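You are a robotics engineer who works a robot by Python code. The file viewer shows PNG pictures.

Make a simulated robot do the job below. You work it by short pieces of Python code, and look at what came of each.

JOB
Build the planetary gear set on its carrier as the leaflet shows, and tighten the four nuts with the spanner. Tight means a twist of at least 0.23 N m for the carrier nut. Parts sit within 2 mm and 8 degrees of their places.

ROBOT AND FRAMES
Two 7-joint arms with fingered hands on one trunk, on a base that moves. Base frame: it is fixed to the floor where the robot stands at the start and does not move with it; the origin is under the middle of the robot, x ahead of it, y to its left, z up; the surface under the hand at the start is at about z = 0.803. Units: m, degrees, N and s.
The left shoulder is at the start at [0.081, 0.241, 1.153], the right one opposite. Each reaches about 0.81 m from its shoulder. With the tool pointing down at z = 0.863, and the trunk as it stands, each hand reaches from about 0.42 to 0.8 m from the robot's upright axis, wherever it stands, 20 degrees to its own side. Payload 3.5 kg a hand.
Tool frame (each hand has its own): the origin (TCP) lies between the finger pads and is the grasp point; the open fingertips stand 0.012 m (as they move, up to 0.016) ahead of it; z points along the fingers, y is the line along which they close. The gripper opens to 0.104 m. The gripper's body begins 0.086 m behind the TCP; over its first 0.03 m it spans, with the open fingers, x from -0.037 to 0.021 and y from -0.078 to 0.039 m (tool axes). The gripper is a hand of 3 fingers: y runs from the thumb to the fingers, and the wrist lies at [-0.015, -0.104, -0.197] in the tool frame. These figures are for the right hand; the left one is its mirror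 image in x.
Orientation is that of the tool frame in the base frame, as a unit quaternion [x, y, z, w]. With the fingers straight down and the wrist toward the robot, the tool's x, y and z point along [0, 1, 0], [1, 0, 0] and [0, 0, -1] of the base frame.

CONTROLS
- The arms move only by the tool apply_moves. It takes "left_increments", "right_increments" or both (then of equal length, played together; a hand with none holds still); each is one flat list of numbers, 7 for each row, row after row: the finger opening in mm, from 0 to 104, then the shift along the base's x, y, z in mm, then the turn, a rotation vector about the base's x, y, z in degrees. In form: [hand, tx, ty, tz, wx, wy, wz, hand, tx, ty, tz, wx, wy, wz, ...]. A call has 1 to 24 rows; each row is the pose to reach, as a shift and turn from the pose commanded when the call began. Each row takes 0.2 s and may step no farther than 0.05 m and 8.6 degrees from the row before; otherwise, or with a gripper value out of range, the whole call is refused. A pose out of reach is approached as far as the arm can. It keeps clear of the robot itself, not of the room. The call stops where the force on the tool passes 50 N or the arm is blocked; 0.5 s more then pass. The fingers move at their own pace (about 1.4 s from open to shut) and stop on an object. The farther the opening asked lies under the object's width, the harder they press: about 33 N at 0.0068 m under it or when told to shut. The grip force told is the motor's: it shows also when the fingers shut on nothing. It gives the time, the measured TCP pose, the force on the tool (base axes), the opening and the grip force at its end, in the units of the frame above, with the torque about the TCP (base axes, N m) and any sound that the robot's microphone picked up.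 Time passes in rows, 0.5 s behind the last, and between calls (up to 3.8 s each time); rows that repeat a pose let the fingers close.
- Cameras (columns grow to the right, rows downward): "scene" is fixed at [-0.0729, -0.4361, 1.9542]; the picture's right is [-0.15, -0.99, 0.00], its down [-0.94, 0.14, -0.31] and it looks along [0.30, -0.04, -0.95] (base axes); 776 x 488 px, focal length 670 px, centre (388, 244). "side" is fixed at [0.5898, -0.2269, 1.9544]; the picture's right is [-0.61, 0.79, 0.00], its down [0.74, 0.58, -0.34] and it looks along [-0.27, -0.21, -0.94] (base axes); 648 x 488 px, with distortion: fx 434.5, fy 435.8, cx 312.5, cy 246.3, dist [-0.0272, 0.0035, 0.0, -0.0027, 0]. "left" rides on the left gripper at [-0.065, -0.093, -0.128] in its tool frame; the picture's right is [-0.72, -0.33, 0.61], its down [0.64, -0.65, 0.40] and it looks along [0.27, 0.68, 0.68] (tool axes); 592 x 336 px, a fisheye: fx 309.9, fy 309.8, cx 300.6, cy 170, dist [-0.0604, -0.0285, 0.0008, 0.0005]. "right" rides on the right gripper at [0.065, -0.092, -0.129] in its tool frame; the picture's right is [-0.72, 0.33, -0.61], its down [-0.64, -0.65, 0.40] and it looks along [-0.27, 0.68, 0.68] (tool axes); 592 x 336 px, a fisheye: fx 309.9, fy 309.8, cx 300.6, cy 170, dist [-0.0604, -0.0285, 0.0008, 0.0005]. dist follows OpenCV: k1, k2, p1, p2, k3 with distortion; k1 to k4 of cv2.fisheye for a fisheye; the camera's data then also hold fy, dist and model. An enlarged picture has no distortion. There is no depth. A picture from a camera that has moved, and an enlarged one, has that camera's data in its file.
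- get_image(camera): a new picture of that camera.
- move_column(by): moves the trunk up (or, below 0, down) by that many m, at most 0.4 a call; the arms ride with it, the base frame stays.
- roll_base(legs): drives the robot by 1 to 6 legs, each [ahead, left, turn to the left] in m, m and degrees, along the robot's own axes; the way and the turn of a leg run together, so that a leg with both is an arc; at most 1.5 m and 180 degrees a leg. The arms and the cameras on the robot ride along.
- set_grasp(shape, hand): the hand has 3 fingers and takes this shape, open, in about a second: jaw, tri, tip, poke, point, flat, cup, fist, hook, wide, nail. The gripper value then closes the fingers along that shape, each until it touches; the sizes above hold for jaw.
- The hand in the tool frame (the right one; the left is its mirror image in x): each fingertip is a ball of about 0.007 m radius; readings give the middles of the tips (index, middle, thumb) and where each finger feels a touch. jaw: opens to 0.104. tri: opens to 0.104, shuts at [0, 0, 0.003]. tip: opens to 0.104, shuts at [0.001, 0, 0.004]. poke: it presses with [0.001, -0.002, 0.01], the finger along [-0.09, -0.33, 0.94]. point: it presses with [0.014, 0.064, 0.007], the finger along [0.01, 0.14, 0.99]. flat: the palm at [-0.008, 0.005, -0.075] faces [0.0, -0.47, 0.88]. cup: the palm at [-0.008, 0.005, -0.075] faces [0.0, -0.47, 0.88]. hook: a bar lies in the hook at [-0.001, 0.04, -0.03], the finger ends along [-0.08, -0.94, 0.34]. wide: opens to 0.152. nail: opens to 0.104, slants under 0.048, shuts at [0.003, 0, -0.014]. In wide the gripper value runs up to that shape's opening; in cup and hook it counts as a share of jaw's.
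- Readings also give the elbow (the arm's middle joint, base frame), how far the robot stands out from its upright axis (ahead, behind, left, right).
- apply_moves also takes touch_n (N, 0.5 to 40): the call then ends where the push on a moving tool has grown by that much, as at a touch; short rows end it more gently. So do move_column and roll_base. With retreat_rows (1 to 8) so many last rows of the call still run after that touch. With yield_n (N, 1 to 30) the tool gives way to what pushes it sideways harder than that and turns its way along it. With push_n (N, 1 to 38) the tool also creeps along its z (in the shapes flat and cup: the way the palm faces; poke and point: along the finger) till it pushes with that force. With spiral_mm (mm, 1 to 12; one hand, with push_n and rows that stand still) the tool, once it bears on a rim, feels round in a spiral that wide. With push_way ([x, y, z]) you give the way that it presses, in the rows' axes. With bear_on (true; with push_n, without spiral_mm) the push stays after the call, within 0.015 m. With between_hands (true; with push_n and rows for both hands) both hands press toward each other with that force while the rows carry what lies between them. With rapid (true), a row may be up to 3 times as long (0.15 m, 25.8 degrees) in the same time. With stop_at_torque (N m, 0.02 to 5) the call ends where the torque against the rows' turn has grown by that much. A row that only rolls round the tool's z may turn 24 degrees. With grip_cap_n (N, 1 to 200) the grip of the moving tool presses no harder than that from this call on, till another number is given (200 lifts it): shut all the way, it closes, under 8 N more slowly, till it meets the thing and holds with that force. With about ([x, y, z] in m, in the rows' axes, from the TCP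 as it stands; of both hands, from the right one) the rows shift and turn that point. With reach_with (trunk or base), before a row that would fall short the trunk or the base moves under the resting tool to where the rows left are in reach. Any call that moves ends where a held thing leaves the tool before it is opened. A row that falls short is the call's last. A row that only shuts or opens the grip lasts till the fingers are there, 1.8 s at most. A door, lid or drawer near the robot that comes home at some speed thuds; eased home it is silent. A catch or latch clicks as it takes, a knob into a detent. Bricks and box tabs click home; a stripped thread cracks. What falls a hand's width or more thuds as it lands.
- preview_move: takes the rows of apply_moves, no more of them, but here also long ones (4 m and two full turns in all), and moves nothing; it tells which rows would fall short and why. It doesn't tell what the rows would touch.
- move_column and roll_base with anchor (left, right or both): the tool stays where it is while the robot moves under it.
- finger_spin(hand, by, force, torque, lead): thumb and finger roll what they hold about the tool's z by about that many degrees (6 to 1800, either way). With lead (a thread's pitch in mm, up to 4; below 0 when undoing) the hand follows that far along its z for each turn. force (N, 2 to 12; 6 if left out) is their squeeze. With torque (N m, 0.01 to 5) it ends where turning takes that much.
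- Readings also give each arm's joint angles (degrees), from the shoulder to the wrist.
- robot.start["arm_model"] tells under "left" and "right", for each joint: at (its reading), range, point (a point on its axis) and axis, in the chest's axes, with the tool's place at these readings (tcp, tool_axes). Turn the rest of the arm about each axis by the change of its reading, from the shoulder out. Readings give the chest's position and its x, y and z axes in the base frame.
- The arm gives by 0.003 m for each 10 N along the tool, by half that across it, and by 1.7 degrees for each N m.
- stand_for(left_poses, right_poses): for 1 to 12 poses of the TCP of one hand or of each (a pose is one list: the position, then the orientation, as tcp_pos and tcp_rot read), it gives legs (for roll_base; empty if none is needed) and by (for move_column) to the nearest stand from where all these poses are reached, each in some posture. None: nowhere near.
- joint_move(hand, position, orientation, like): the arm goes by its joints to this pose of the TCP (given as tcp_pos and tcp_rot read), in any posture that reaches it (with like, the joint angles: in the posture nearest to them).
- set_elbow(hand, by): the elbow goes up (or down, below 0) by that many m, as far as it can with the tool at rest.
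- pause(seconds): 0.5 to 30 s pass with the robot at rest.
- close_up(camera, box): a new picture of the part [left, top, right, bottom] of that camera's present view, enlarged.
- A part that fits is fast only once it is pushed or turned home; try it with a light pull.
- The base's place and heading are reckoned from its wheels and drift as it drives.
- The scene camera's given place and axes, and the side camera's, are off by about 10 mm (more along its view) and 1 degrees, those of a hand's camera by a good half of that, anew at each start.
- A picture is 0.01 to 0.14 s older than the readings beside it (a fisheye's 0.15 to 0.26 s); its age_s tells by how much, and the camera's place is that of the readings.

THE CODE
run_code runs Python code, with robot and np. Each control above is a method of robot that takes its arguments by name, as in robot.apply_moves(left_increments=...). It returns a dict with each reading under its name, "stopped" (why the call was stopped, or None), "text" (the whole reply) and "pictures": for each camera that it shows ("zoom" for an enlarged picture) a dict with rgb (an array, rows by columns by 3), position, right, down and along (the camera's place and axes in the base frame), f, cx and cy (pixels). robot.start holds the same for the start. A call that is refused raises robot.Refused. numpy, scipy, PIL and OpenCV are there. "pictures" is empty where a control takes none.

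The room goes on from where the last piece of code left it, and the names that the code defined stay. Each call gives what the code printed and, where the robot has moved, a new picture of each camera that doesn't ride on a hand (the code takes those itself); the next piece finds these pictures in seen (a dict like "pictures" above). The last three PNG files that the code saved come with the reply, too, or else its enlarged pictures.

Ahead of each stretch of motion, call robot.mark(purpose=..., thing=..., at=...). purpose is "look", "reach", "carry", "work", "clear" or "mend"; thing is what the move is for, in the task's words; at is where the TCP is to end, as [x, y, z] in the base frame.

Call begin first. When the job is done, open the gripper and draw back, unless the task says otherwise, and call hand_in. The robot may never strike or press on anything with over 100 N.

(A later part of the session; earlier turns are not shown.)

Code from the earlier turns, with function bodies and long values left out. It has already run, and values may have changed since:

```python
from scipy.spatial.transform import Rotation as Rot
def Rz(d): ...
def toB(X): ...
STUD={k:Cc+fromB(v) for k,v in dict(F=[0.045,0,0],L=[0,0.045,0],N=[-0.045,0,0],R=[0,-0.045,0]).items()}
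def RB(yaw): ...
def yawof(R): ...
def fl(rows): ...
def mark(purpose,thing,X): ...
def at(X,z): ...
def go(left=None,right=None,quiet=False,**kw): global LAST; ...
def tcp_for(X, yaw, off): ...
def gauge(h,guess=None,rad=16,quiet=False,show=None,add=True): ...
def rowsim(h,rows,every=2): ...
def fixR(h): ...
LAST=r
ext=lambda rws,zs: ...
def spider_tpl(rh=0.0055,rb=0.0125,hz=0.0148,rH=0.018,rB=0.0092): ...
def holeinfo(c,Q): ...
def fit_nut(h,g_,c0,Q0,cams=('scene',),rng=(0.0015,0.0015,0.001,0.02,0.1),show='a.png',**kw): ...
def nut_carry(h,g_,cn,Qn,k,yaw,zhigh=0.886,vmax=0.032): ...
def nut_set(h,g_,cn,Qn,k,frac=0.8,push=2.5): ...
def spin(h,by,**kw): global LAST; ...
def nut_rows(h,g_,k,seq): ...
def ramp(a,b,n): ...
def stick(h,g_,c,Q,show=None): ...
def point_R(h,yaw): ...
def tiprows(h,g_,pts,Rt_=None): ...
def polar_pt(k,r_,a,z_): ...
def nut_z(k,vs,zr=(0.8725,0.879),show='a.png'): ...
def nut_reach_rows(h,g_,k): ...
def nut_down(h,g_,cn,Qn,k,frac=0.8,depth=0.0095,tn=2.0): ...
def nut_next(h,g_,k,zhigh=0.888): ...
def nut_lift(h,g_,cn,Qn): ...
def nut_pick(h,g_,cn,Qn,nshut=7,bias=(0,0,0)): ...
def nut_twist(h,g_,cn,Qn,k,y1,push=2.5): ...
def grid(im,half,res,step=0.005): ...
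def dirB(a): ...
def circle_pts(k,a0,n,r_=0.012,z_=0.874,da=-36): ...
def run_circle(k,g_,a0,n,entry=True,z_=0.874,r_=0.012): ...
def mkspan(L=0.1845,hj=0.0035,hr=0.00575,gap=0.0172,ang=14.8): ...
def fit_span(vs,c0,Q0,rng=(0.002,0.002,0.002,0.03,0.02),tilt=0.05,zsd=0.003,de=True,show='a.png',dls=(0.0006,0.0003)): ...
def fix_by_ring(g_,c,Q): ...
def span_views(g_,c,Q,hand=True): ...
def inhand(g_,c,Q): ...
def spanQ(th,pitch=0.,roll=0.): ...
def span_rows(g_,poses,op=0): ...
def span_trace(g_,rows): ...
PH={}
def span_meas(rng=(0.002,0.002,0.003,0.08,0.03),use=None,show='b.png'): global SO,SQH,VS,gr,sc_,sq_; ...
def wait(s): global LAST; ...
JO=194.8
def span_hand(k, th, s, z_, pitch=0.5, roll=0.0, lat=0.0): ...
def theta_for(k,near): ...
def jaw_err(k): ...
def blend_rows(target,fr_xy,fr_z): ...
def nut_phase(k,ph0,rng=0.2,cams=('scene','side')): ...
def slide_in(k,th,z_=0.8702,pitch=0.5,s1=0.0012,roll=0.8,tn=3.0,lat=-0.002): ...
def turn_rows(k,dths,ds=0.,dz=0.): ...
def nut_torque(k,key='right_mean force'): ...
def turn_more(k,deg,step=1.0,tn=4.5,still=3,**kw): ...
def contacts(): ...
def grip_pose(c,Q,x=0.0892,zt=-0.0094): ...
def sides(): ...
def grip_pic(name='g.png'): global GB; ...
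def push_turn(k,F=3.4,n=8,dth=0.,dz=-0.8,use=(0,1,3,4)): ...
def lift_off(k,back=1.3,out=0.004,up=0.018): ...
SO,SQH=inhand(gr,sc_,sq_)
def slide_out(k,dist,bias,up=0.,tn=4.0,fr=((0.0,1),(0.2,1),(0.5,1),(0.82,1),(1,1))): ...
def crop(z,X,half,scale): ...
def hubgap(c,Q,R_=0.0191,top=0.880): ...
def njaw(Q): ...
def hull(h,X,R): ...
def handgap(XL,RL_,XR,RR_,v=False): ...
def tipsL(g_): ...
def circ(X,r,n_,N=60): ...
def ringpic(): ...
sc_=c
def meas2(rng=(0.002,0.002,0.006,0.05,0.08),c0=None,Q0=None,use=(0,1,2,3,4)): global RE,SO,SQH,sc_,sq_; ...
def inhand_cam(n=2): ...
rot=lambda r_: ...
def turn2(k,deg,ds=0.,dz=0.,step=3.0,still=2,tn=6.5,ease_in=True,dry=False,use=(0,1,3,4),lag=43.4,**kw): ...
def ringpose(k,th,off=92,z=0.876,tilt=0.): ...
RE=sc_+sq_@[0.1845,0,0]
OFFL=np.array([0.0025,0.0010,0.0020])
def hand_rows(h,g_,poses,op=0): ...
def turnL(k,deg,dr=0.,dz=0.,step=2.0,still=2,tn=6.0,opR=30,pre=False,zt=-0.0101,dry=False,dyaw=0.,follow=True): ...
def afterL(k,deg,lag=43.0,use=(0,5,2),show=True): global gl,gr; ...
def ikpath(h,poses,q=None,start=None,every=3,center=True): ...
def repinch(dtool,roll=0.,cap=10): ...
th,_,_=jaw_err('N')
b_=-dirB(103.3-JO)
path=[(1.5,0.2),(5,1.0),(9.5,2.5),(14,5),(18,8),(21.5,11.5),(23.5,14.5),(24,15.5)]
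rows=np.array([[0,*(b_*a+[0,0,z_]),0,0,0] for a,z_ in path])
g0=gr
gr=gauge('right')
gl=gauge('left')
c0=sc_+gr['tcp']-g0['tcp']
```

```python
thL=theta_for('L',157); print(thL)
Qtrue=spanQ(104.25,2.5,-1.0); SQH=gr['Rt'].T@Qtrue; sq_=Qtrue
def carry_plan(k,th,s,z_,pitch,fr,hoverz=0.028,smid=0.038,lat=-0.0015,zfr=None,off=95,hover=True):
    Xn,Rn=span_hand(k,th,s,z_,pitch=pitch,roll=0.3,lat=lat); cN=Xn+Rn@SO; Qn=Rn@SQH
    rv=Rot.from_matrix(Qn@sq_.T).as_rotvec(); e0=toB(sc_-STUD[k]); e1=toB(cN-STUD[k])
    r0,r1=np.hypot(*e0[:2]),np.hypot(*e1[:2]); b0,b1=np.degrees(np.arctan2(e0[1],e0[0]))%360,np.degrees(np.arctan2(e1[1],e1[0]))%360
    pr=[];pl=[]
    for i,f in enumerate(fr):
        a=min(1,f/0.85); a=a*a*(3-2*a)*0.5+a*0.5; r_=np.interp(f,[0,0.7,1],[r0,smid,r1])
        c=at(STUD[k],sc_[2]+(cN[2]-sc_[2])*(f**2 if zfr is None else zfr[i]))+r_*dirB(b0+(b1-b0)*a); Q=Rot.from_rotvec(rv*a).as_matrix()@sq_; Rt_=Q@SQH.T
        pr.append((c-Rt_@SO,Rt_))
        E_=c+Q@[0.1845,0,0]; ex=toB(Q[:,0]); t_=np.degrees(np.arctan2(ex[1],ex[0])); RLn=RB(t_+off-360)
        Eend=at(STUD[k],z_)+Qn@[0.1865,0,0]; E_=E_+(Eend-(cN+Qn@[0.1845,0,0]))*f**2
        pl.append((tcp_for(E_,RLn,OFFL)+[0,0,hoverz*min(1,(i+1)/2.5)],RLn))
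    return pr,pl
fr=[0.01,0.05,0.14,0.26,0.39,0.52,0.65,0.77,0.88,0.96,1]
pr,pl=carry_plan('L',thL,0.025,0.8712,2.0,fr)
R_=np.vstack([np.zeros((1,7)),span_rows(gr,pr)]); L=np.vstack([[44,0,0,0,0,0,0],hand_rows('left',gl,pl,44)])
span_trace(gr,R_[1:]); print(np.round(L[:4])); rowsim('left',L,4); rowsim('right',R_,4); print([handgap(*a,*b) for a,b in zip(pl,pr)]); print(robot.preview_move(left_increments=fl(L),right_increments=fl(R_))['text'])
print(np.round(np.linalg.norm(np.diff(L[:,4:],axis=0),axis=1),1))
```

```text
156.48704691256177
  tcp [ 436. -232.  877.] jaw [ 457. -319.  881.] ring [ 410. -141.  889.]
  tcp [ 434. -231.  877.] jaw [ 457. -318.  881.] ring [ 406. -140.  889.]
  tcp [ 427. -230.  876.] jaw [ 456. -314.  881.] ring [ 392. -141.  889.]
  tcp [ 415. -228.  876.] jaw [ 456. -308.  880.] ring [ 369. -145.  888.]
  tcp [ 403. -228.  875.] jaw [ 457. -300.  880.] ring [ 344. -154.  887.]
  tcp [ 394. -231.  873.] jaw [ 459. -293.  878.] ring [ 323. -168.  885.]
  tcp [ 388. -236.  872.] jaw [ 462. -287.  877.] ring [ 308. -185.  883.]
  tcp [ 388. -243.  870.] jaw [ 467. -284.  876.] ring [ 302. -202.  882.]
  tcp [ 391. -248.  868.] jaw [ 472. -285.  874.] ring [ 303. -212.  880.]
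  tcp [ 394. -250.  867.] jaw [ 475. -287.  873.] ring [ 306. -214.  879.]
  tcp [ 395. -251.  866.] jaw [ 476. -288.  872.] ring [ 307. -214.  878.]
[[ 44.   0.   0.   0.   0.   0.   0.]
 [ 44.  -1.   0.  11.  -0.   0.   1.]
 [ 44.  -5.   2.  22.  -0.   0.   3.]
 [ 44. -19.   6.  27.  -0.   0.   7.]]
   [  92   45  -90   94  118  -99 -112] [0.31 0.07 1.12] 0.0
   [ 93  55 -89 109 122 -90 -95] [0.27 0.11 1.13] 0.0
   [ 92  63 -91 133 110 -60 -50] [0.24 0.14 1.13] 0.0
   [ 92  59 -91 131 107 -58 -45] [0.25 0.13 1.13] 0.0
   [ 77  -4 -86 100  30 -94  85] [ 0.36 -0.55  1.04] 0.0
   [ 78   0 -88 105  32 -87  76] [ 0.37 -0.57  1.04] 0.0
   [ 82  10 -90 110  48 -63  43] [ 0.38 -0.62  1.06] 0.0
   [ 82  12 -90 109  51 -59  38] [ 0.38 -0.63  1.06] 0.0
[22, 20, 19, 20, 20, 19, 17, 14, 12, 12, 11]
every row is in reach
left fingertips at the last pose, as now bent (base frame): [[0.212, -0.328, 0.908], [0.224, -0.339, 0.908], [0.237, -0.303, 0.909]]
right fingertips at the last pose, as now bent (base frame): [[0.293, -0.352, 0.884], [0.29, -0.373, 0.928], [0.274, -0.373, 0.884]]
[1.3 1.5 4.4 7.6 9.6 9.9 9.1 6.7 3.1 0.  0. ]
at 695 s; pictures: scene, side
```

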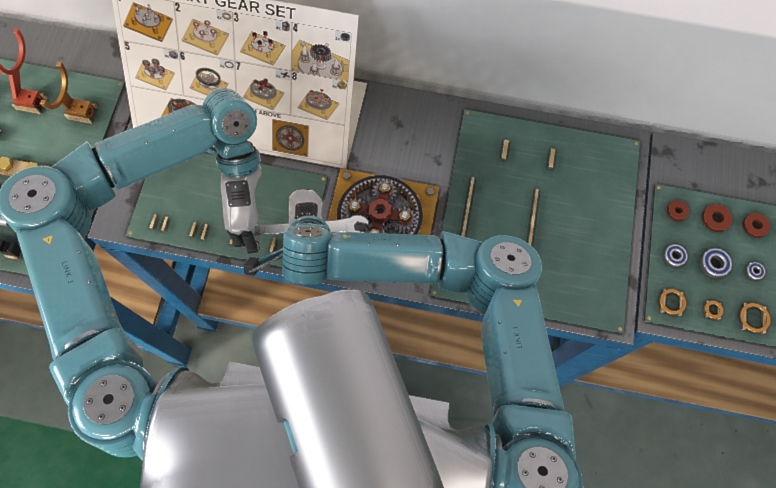

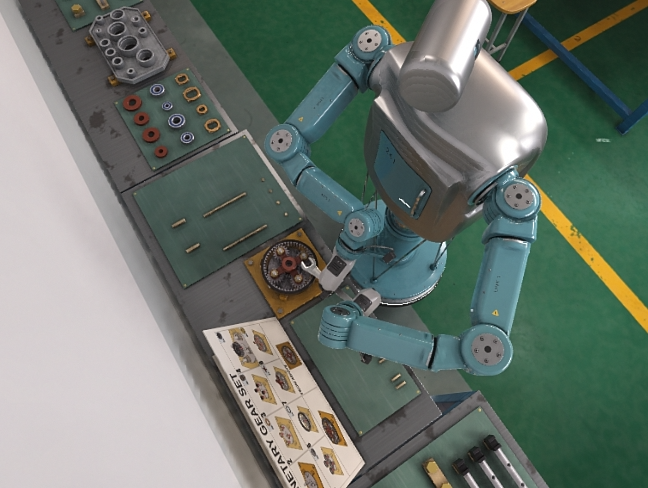

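```python
def carry_plan(k,th,s,z_,pitch,fr,hoverz=0.028,smid=0.038,lat=-0.0015,zfr=None,off=95):
    Xn,Rn=span_hand(k,th,s,z_,pitch=pitch,roll=0.3,lat=lat); cN=Xn+Rn@SO; Qn=Rn@SQH
    rv=Rot.from_matrix(Qn@sq_.T).as_rotvec(); e0=toB(sc_-STUD[k]); e1=toB(cN-STUD[k])
    r0,r1=np.hypot(*e0[:2]),np.hypot(*e1[:2]); b0,b1=np.degrees(np.arctan2(e0[1],e0[0]))%360,np.degrees(np.arctan2(e1[1],e1[0]))%360
    pr=[];pl=[]
    for i,f in enumerate(fr):
        a=min(1,f/0.9); a=a*a*(3-2*a)*0.25+a*0.75; r_=np.interp(f,[0,0.7,1],[r0,smid,r1])
        c=at(STUD[k],sc_[2]+(cN[2]-sc_[2])*(f**2 if zfr is None else zfr[i]))+r_*dirB(b0+(b1-b0)*a); Q=Rot.from_rotvec(rv*a).as_matrix()@sq_; Rt_=Q@SQH.T
        pr.append((c-Rt_@SO,Rt_))
        E_=c+Q@[0.1845,0,0]; ex=toB(Q[:,0]); t_=np.degrees(np.arctan2(ex[1],ex[0])); RLn=RB(t_+off-360)
        pl.append((tcp_for(E_,RLn,OFFL)+[0,0,hoverz*min(1,(i+1)/2.5)],RLn))
    return pr,pl
fr=[0.01,0.05,0.13,0.24,0.35,0.46,0.57,0.68,0.79,0.89,0.965,1]
pr,pl=carry_plan('L',thL,0.025,0.8708,2.0,fr,hoverz=0.026)
R_=np.vstack([np.zeros((1,7)),span_rows(gr,pr)]); L=np.vstack([[44,0,0,0,0,0,0],hand_rows('left',gl,pl,44)])
print(np.round(np.linalg.norm(np.diff(L[:,4:],axis=0),axis=1),1),[handgap(*a,*b) for a,b in zip(pl,pr)])
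mark('carry','spanner',pr[-1][0]); go(left=L,right=R_); contacts()
gl=gauge('left'); gr=gauge('right'); meas2(rng=(0.003,0.003,0.006,0.05,0.04),c0=gr['tcp']+gr['Rt']@SO,Q0=gr['Rt']@SQH,use=(0,5,1,2)); jaw_err('L'); grip_pic()
```

```text
[1.5 1.9 4.1 6.3 6.9 7.1 7.1 6.8 6.2 4.9 0.4 0. ] [22, 20, 19, 19, 19, 19, 18, 18, 18, 18, 18, 18]
  read-cmd [1.5 1.8 0.9]
  read-cmd [-1.3  0.4  1.4]
left t=699.3 B=[ 307.9 -212.3  906.6] yaw=-108.8 tilt=[0.2 0.1] F=[ 0.5  0.8 -0.7] T=[ 0.01 -0.01 -0.01] open=43.0 gf=0.1 q=[90.2, 63.3, -90.4, 135.2, 106.2, -58.7, -45.4]
right t=699.3 B=[ 392.9 -251.5  867.1] yaw=65.7 tilt=[1.5 0.6] F=[-0.1 -0.3 -1.3] T=[ 0.    0.   -0.02] open=11.3 gf=10.3 q=[81.6, 11.9, -89.6, 109.1, 51.1, -60.3, 37.4]
  > right_touch: [[-0.001, 0.0077, -0.0068], -, [-0.0008, -0.0106, -0.0068]]
  > left joints allow a turn about the tool's z of: [100.0, -20.0]
  > right joints allow a turn about the tool's z of: [70.0, -120.0]
  tips [[2.8, 13.6, -13.2], [2.3, -15.1, -13.4]] touch [[-1.0, 7.7, -6.8], None, [-0.8, -10.6, -6.8]]
 gauge {'scene': 4, 'side': 4} rms px 0.23 TRUE [ 305.88 -213.94  907.01] yaw -108.73 | -read [ 1.4 -6.1 -3.3] -fk [ 3.3 -4.1 -3.5] -cmd [ 2.9 -4.3 -2.4]
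 gauge {'scene': 4, 'side': 4} rms px 0.21 TRUE [ 393.8  -251.62  867.32] yaw 65.77 | -read [ 2.6 -6.4 -3.2] -fk [ 2.2 -6.  -2.9] -cmd [ 1.4 -6.1 -1.8]
 span jaw B [ 475.03 -288.73  874.24] ring [ 306.  -214.8  876.6] theta 156.38 pitch 0.73 roll -2.45 [73, 60, 50, 49] 0.16
 in hand: jaw [-89.13  -0.37  -8.88] x [ 0.9999 -0.0105  0.0089] y [-0.0107 -0.9997  0.0237]
 ring in left tool [ 0.45  0.83 30.41] jaw eff (np.float64(156.37), np.float64(2.18))
  grip at x 89.6; mid-plane in tool z: centre -8.08 index side -8.28 thumb side -7.88
  jaw vs L: theta 156.38 short 26.21 lat -3.36 z 874.24
at 699 s; pictures: scene, side, b.png, g.png
```

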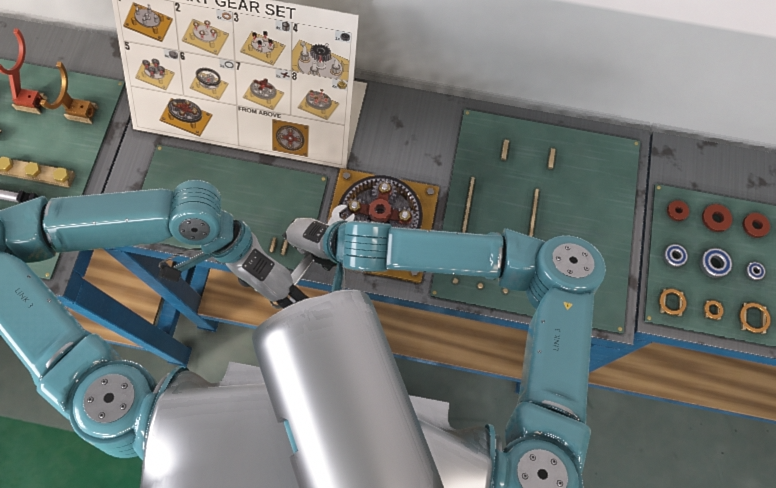

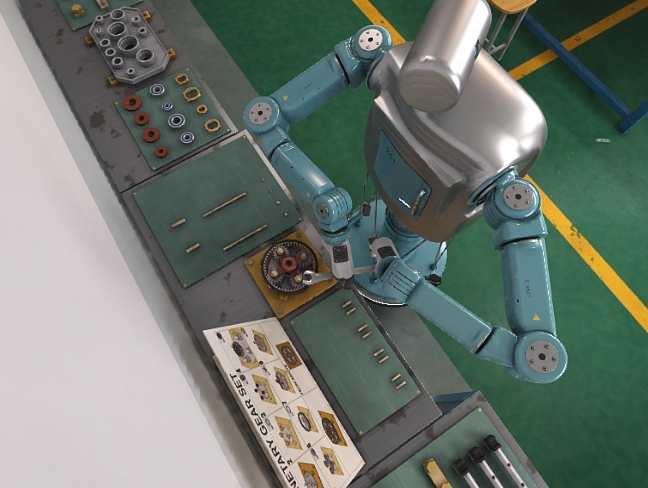

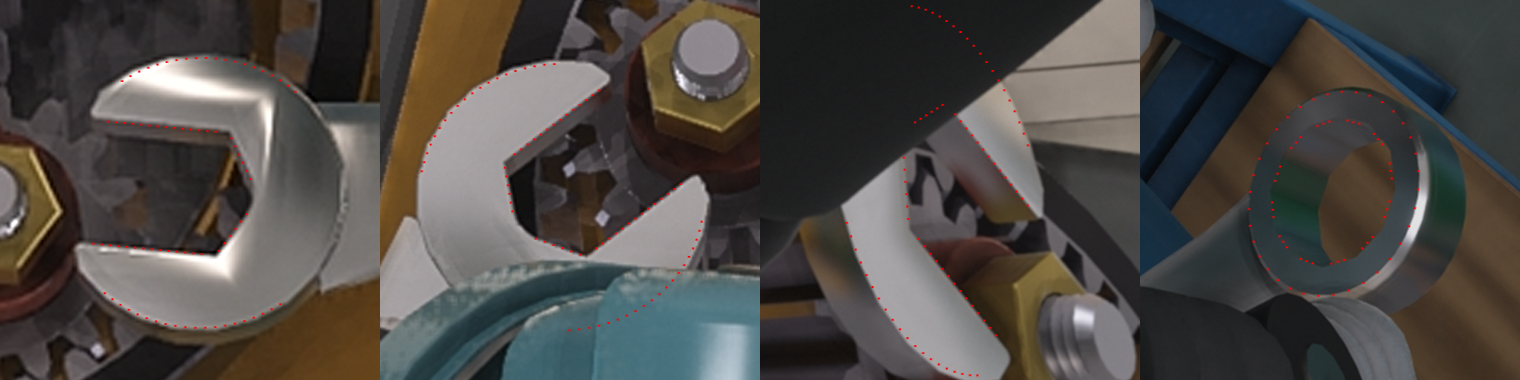

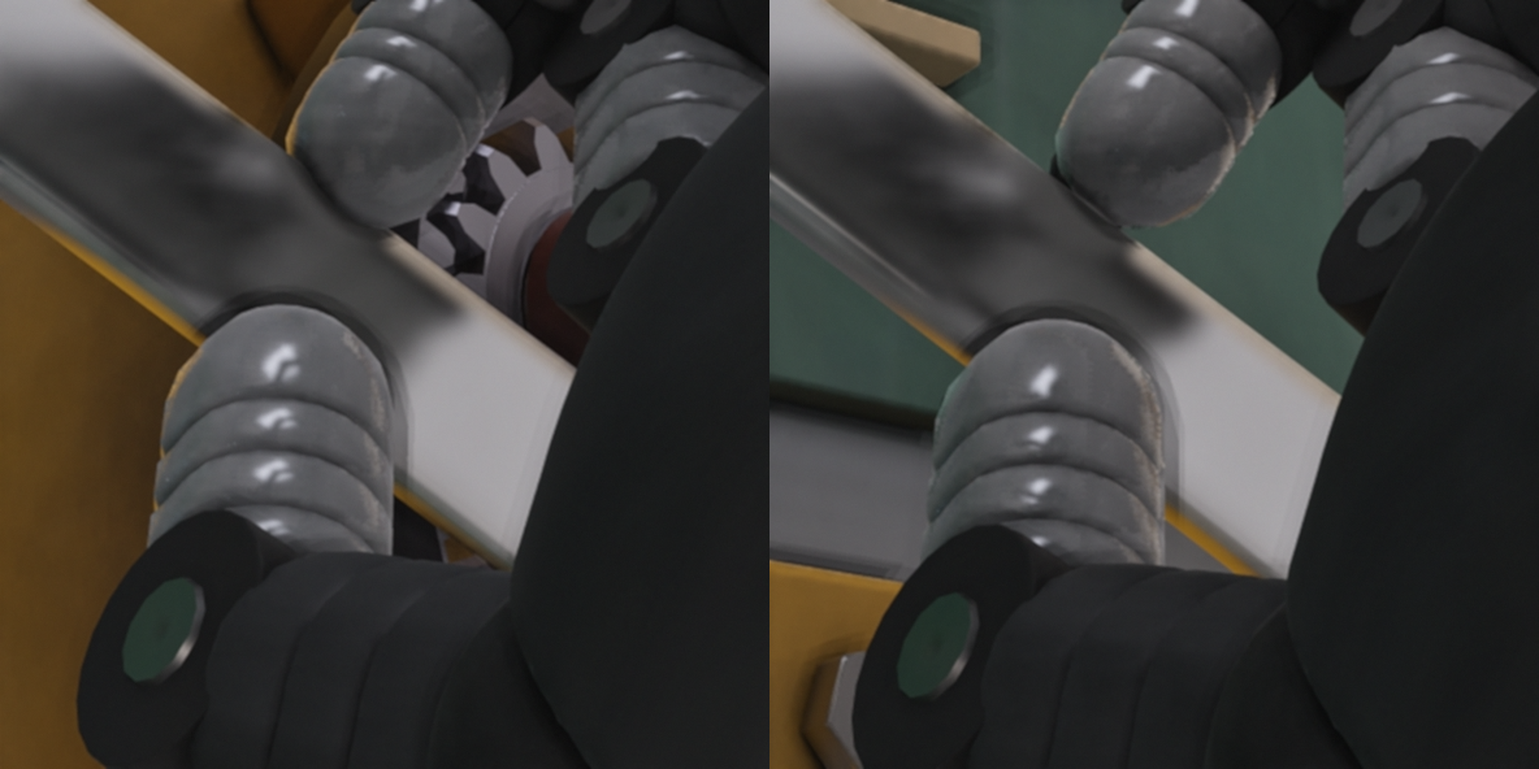

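```python
def setroll(r_):
    global SQH,sq_
    x=SQH[:,0]; y=SQH[:,1].copy(); y[2]=r_; y-=x*(x@y); y/=np.linalg.norm(y); SQH=np.c_[x,y,np.cross(x,y)]; sq_=gr['Rt']@SQH
def slide_in2(k,th,z_=0.8701,pitch=1.5,s1=0.0020,roll=0.3,tn=3.0,lat=-0.0015,hoverz=0.022,off=95,ss=(0.0245,0.0222,0.0200,0.0175,0.0145,0.011,0.007,0.0038)):
    _,s0,lat0=jaw_err(k); ss=[s_ for s_ in ss if s_<s0]+[s1]; poses=[]; pl=[]
    for i,s_ in enumerate(ss):
        zz=z_+(sc_[2]-z_)*max(0,0.4-0.4*i)
        X_,Rt_=span_hand(k,th,s_,zz,pitch,roll,lat*np.clip((s_-0.004)/0.011,0.15,1)); poses.append((X_,Rt_))
        E_=X_+Rt_@(SO+SQH@[0.1845,0,0]); RLn=RB(th+off-360); pl.append((tcp_for(E_,RLn,OFFL)+[0,0,hoverz],RLn))
    R_=span_rows(gr,poses); R_=np.vstack([R_,R_[-1:]]); mark('work','spanner',poses[-1][0])
    go(right=R_,left=hand_rows('left',gl,pl,42) if hoverz else None,touch_n=tn); contacts()
    if LAST['stopped']: fixR('right'); fixR('left')
setroll(-0.005)
slide_in2('L',thL)
gl=gauge('left'); gr=gauge('right'); meas2(rng=(0.003,0.003,0.003,0.04,0.03),c0=gr['tcp']+gr['Rt']@SO,Q0=gr['Rt']@SQH,use=(0,5,1,2)); jaw_err('L'); nut_phase('L',PH['L'],0.2); grip_pic()
```

```text
jaw vs L: theta 156.38 short 26.21 lat -3.36 z 874.24
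  read-cmd [-1.1  1.2  0.8]
  read-cmd [-0.7  0.6  1.4]
left t=701.6 B=[ 323.9 -225.1  898.4] yaw=-108.1 tilt=[0.1 0. ] F=[ 0.1  0.1 -0.2] T=[-0.01  0.01 -0.03] open=41.7 gf=0.1 q=[89.0, 59.5, -90.5, 130.8, 105.2, -58.2, -45.6]
right t=701.6 B=[ 414.3 -264.1  864.1] yaw=65.7 tilt=[1.3 1.4] F=[-0.8 -0.4 -0.8] T=[ 0.03 -0.01  0.03] open=11.3 gf=9.6 q=[82.9, 14.0, -90.0, 106.0, 55.6, -56.8, 32.9]
  > right_touch: [[-0.0007, 0.0073, -0.0066], -, [-0.0007, -0.0099, -0.007]]
  > left joints allow a turn about the tool's z of: [100.0, -30.0]
  > right joints allow a turn about the tool's z of: [80.0, -120.0]
  tips [[2.8, 13.6, -13.2], [2.3, -15.1, -13.4]] touch [[-0.7, 7.3, -6.6], None, [-0.7, -9.9, -7.0]]
 gauge {'scene': 4, 'side': 4} rms px 0.25 TRUE [ 324.5  -224.39  898.3 ] yaw -108.23 | -read [ 3.6 -3.9 -3.7] -fk [ 3.3 -4.4 -3.1] -cmd [ 2.6 -2.7 -2.9]
 gauge {'scene': 4, 'side': 4} rms px 0.18 TRUE [ 415.33 -263.73  864.13] yaw 65.78 | -read [ 2.8 -6.  -3.4] -fk [ 2.7 -6.7 -3.7] -cmd [ 2.1 -5.5 -2. ]
 span jaw B [ 496.1  -301.16  870.47] ring [ 327.4 -226.6  875.2] theta 156.16 pitch 1.48 roll -0.80 [79, 51, 31, 53] 0.14
 in hand: jaw [-88.75  -0.94  -9.4 ] x [ 0.9999 -0.0065  0.0085] y [-0.0065 -1.      0.0045]
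 ring in left tool [ 3.47  1.23 23.07] jaw eff (np.float64(156.18), np.float64(0.39))
  grip at x 89.3; mid-plane in tool z: centre -8.64 index side -8.68 thumb side -8.60
  jaw vs L: theta 156.16 short 1.97 lat -0.02 z 870.47
 nut L [-0.12  0.06 -5.69] phase -8.46 ([39, 50], 0.099)
at 702 s; pictures: scene, side, b.png, g.png
```

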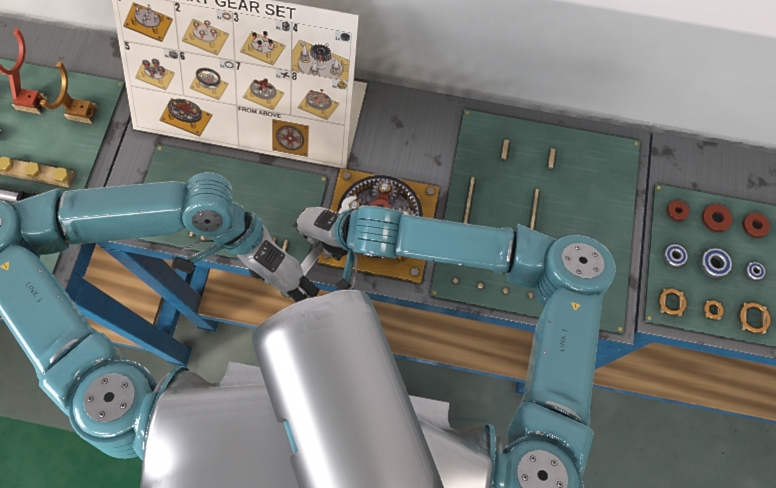

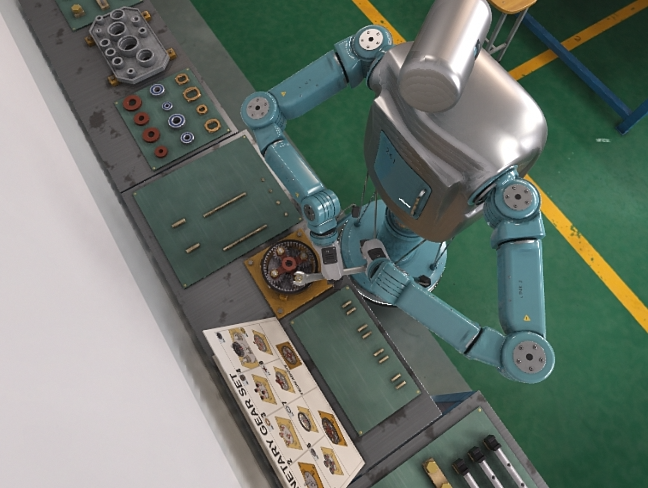

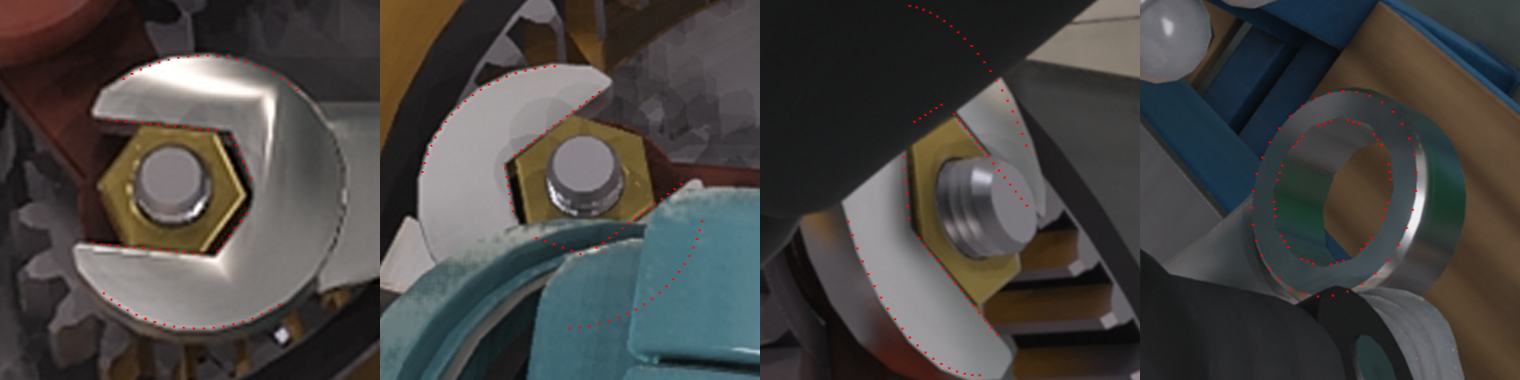

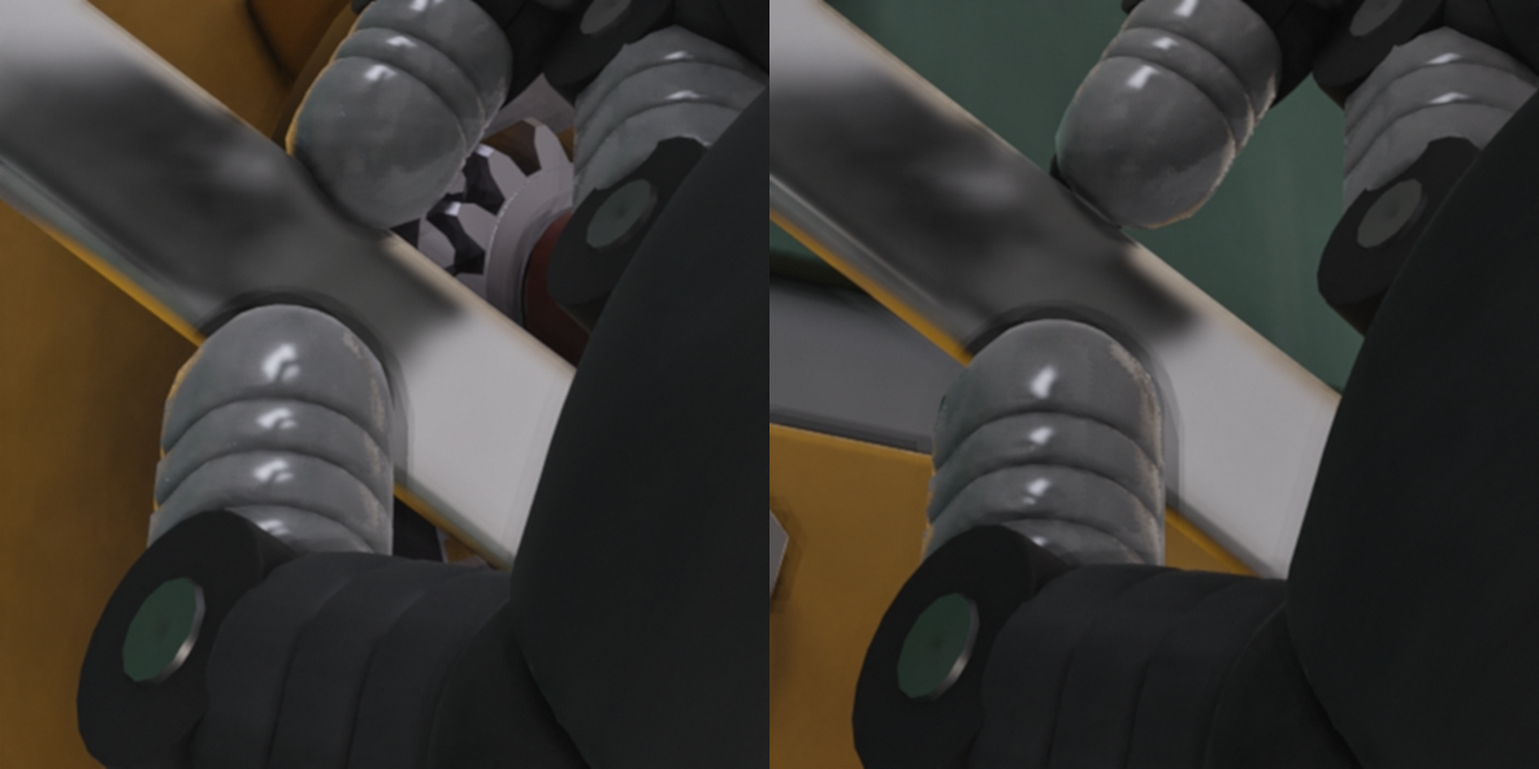

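```python
def graspL(off=99.,extra=-0.8):
    global gl,gr
    ex=toB(sq_[:,0]); th=np.degrees(np.arctan2(ex[1],ex[0])); Rn=Rz((th+off-yawof(gl['Rt'])+180)%360-180)@gl['Rt']
    X=tcp_for(RE,Rn,OFFL)+[0,0,extra/1e3]; d=(X-gl['tcp'])*1e3; w=np.degrees(Rot.from_matrix(Rn@gl['Rt'].T).as_rotvec())
    rows=np.array([[40,*(d*0.3),*(w*0.5)],[37,*(d*0.72),*(w*0.9)],[34,*(d*0.96),*w],[33,*d,*w],[0,*d,*w]])
    mark('reach','spanner',X); go(left=rows,grip_cap_n=8); contacts(); print(LAST['left_fingertips'],LAST['right_wrist_force'])
    gl=gauge('left'); gr=gauge('right'); meas2(rng=(0.001,0.001,0.002,0.02,0.03),use=(0,5,1,2))
graspL(99)
turnL('L',70,step=3.6,pre=True,dry=True)
```

```text
(resync)
  read-cmd [-3.   2.1  2. ]
left t=703.9 B=[ 322.8 -224.6  877.9] yaw=-104.8 tilt=[0.2 0.2] F=[ 0.9 -0.2 -0.5] T=[-0.   -0.02 -0.02] open=22.1 gf=6.2 q=[86.3, 59.8, -92.2, 130.9, 100.2, -54.8, -42.7]
  > left_touch: [[-0.0052, 0.0117, 0.0036], [0.0088, 0.0134, 0.0025], [-0.0013, -0.0128, 0.0029]]
  > right_touch: [[-0.0006, 0.0074, -0.0073], -, [-0.0009, -0.0096, -0.007]]
  > left joints allow a turn about the tool's z of: [100.0, -30.0]
  tips [[2.8, 13.6, -13.2], [2.3, -15.1, -13.4]] touch [[-0.6, 7.4, -7.3], None, [-0.9, -9.6, -7.0]]
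[[-0.0058, 0.0159, 0.0035], [0.0117, 0.0181, 0.0038], [0.0002, -0.0191, 0.0034]] [-0.6, -0.4, -1.3]
 gauge {'scene': 4, 'side': 4} rms px 0.16 TRUE [ 324.35 -225.33  876.92] yaw -104.81 | -read [ 4.7 -5.1 -4.5] -fk [ 2.9 -4.3 -3.4] -cmd [ 3.8 -4.7 -3.9]
 gauge {'scene': 4, 'side': 4} rms px 0.2 TRUE [ 414.91 -263.88  863.74] yaw 65.77 | -read [ 2.7 -6.  -3.5] -fk [ 2.6 -6.5 -3.2] -cmd [ 1.7 -5.6 -2.4]
 span jaw B [ 496.01 -300.85  869.83] ring [ 327.2 -226.5  874.5] theta 156.21 pitch 1.44 roll -2.94 [70, 50, 44, 39] 0.127
 in hand: jaw [-88.86  -0.37  -9.22] x [ 0.9999 -0.0075  0.01  ] y [-0.0079 -0.999   0.0431]
 ring in left tool [3.09 0.36 2.43] jaw eff (np.float64(156.16), np.float64(2.47))
  grip at x 89.4; mid-plane in tool z: centre -8.33 index side -8.70 thumb side -7.97
  jaw vs L: theta 156.21 short 2.25 lat 0.17 z 869.83
   [ 86  60 -92 131 100 -55 -43] [0.25 0.13 1.11] 0.0
   [ 87  60 -90 121 113 -67 -68] [0.25 0.13 1.12] 0.0
   [ 88  54 -89 104 118 -83 -92] [0.27 0.11 1.12] 0.0
   [  90   44  -90   85  117  -98 -113] [0.31 0.07 1.12] 0.0
   [  92   30  -92   62  111 -110 -138] [0.35 0.01 1.12] 0.0
   [  93   27  -93   56  109 -112 -143] [ 0.36 -0.01  1.12] 0.0
   [ 83  14 -90 106  56 -57  32] [ 0.38 -0.64  1.07] 0.0
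   [ 82   8 -89 103  47 -65  48] [ 0.38 -0.61  1.06] 0.0
   [ 80   1 -88  97  39 -75  65] [ 0.37 -0.58  1.06] 0.0
   [ 80  -6 -87  87  35 -83  77] [ 0.37 -0.54  1.05] 0.0
   [ 79 -13 -86  75  32 -90  87] [ 0.36 -0.5   1.06] 0.0
   [ 79 -14 -85  72  32 -91  89] [ 0.36 -0.5   1.06] 0.0
24 rows: every row is in reach
left fingertips at the last pose, as now bent (base frame): [[0.429, -0.263, 0.876], [0.423, -0.279, 0.876], [0.461, -0.278, 0.877]]
right fingertips at the last pose, as now bent (base frame): [[0.418, -0.367, 0.879], [0.399, -0.372, 0.924], [0.392, -0.357, 0.88]]
at 704 s; pictures: scene, side, b.png
```

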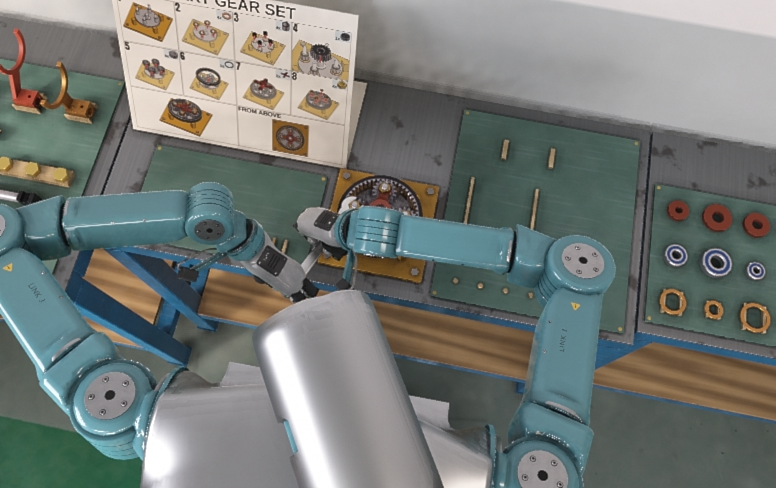

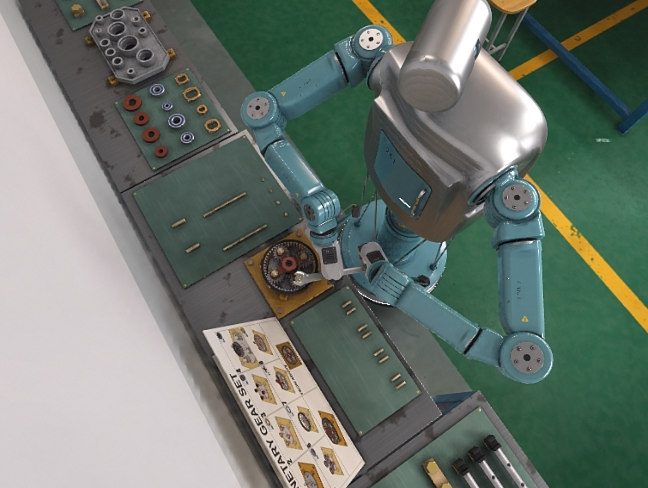

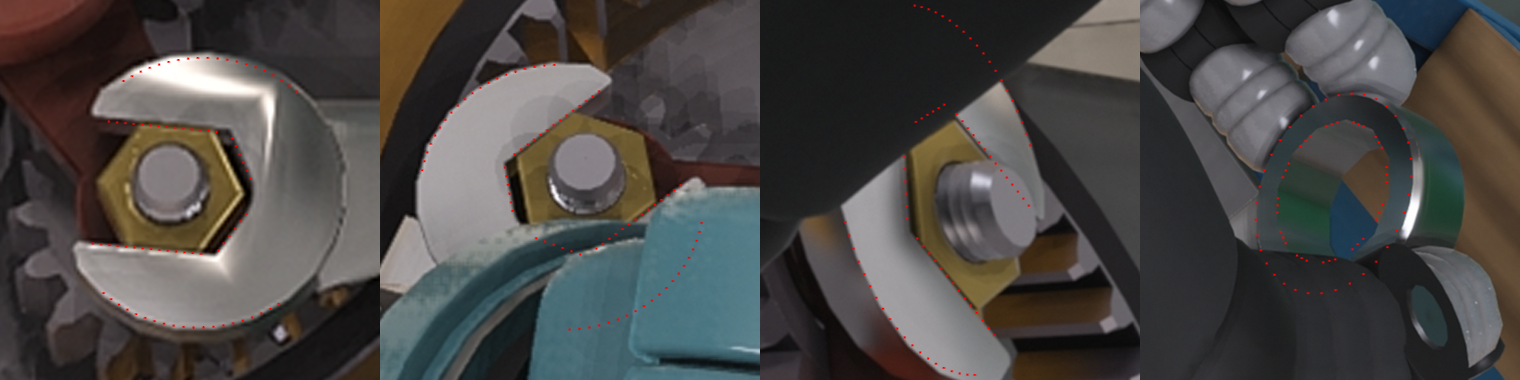

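```python
turnL('L',45,step=3.0,pre=True,still=3); ph=afterL('L',45,lag=42.8,use=(0,5,1,2)); print('past finger-tight',(PH['L']-ph)%60)
```

```text
jaw vs L: theta 156.21 short 2.25 lat 0.17 z 869.83
  read-cmd [ 1.1 -1.4  0.3]
  read-cmd [-1.  -0.8  1.1]
left t=711.8 B=[ 430.1 -126.6  877.6] yaw=-149.8 tilt=[-0.1 -0.2] F=[-1.8  0.8 -0.4] T=[-0.03  0.04  0.02] open=22.5 gf=7.9 q=[89.8, 46.8, -89.9, 89.6, 118.2, -94.6, -108.4]
right t=711.8 B=[ 465.8 -218.8  862.1] yaw=21.4 tilt=[0.9 1.2] F=[ 0.4 -0.2 -0.6] T=[ 0.02 -0.02 -0.02] open=30.4 gf=0.1 q=[80.0, -4.1, -87.4, 89.9, 36.0, -81.9, 74.3]
  > left_touch: [[-0.0058, 0.0111, 0.0037], [0.0073, 0.0126, 0.0032], [-0.0023, -0.0134, 0.0033]]
  > left joints allow a turn about the tool's z of: [90.0, -170.0]
  > right joints allow a turn about the tool's z of: [50.0, -110.0]
 gauge {'scene': 4, 'side': 4} rms px 0.15 TRUE [ 429.7  -126.44  876.68] yaw -149.86 | -read [ 2.7 -5.8 -4.5] -fk [ 3.2 -5.6 -3.5] -cmd [ 3.8 -7.3 -4.2]
 gauge {'scene': 3, 'side': 4} rms px 0.16 TRUE [ 465.61 -218.37  862.77] yaw 21.35 | -read [ 1.1 -6.1 -2.9] -fk [ 0.9 -6.  -3. ] -cmd [ 0.1 -7.  -1.8]
 span jaw B [ 497.68 -299.89  868.62] ring [ 429.6 -128.5  874.5] theta 111.68 pitch 1.82 roll -2.17 [60, 61, 40, 38] 0.127
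 in hand: jaw [-87.44   0.11  -7.98] x [ 1.     -0.0061 -0.0074] y [-0.0057 -0.9987  0.051 ]
 ring in left tool [1.74 1.17 2.19] jaw eff (np.float64(111.64), np.float64(1.64))
  grip at x 87.9; mid-plane in tool z: centre -8.63 index side -9.06 thumb side -8.20
  jaw vs L: theta 111.68 short 2.46 lat 0.32 z 868.62
 nut L [-0.15 -0.04 -6.07] phase 9.02 ([53, 45], 0.076)
  pinch [ 1.36 -0.43 -8.64] [[-0.0058, 0.0159, 0.0035], [0.0111, 0.0169, 0.003], [-0.0013, -0.0184, 0.0023]]
  left mean tang 1.11 radial 1.63 z -0.05; r x F 0.208 T 0.02; last tang 1.35; right mean [0.45, -0.24, 0.24]
past finger-tight 42.671789808264165
at 712 s; pictures: scene, side, b.png
```

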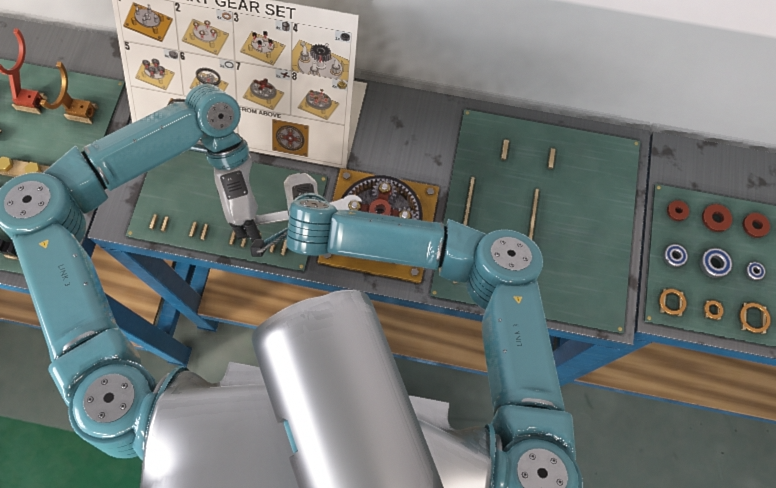

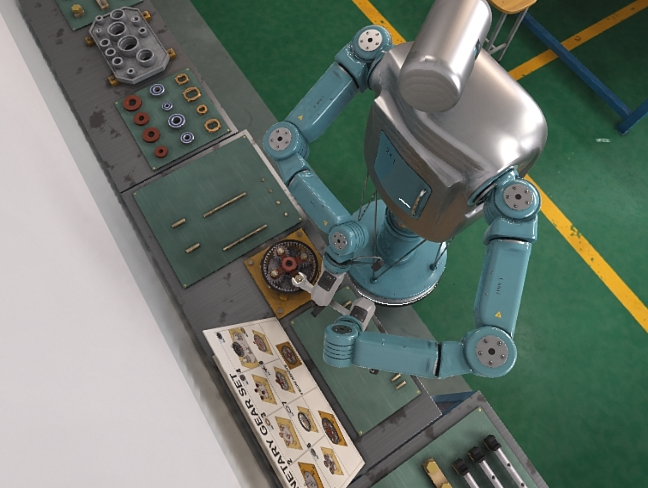

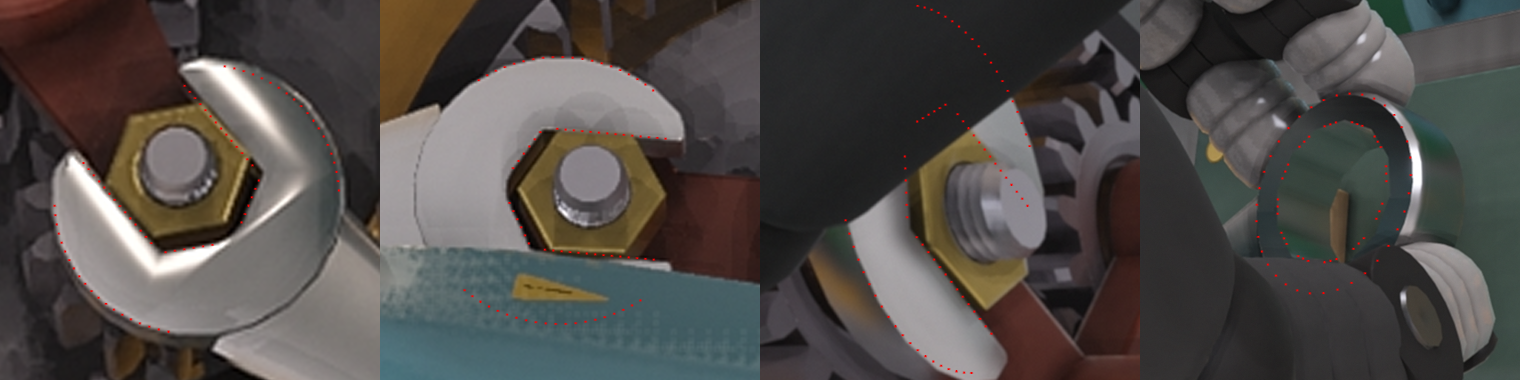

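```python
turnL('L',24,dr=0.0006,step=2.4,still=4,opR=26); ph=afterL('L',24,lag=42.0,use=(0,5,1,2)); print('past finger-tight',60+(PH['L']-ph)%60)
```

```text
jaw vs L: theta 111.68 short 2.46 lat 0.32 z 868.62
  read-cmd [ 0.2 -0.9  0.3]
  read-cmd [-1.5  0.9  2.5]
left t=716.0 B=[ 506.7 -113.   877.5] yaw=-173.9 tilt=[-0.1 -0.1] F=[-1.6 -1.7 -0.9] T=[-0.    0.03  0.05] open=22.6 gf=7.7 q=[92.8, 27.8, -92.7, 57.8, 110.0, -111.6, -142.0]
right t=716.0 B=[ 503.  -210.3  862.1] yaw=-2.2 tilt=[1.8 0.4] F=[ 0.5 -0.2 -0.6] T=[-0.02 -0.01 -0.02] open=25.9 gf=0.0 q=[78.8, -13.9, -84.6, 73.2, 31.0, -90.8, 87.8]
  > left_touch: [[-0.0053, 0.0114, 0.0042], [0.008, 0.0131, 0.0039], [-0.0009, -0.0127, 0.0025]]
  > left joints allow a turn about the tool's z of: [40.0, -170.0]
  > right joints allow a turn about the tool's z of: [20.0, -120.0]
 gauge {'scene': 4, 'side': 2} rms px 0.11 TRUE [ 507.83 -113.28  877.5 ] yaw -173.9 | -read [ 3.7 -6.8 -3.7] -fk [ 2.8 -5.5 -3.6] -cmd [ 3.9 -7.8 -3.4]
 gauge {'scene': 4, 'side': 4} rms px 0.13 TRUE [ 502.94 -210.04  861.38] yaw -2.3 | -read [ 0.9 -6.  -4.3] -fk [ 0.6 -5.8 -3.6] -cmd [-0.7 -5.1 -1.9]
 span jaw B [ 498.62 -300.02  868.83] ring [ 506.7 -115.8  875. ] theta 87.49 pitch 1.92 roll -2.39 [63, 41, 50, 38] 0.101
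 in hand: jaw [-89.78  -0.76 -10.4 ] x [ 1.      0.0034 -0.0008] y [ 0.0034 -0.9988  0.0488]
 ring in left tool [2.38 1.41 2.47] jaw eff (np.float64(87.44), np.float64(1.82))
  grip at x 90.3; mid-plane in tool z: centre -10.47 index side -10.88 thumb side -10.05
  jaw vs L: theta 87.49 short 2.54 lat 0.22 z 868.83
 nut L [-0.1  -0.   -6.04] phase -14.55 ([24, 53], 0.07)
  pinch [ -0.98  -0.46 -10.47] [[-0.0058, 0.0159, 0.0035], [0.0111, 0.0169, 0.003], [0.0, -0.0181, 0.002]]
  left mean tang 1.65 radial -1.19 z 0.26; r x F 0.308 T 0.05; last tang 1.56; right mean [0.03, -0.37, 0.22]
past finger-tight 66.23883822925407
at 716 s; pictures: scene, side, b.png
```

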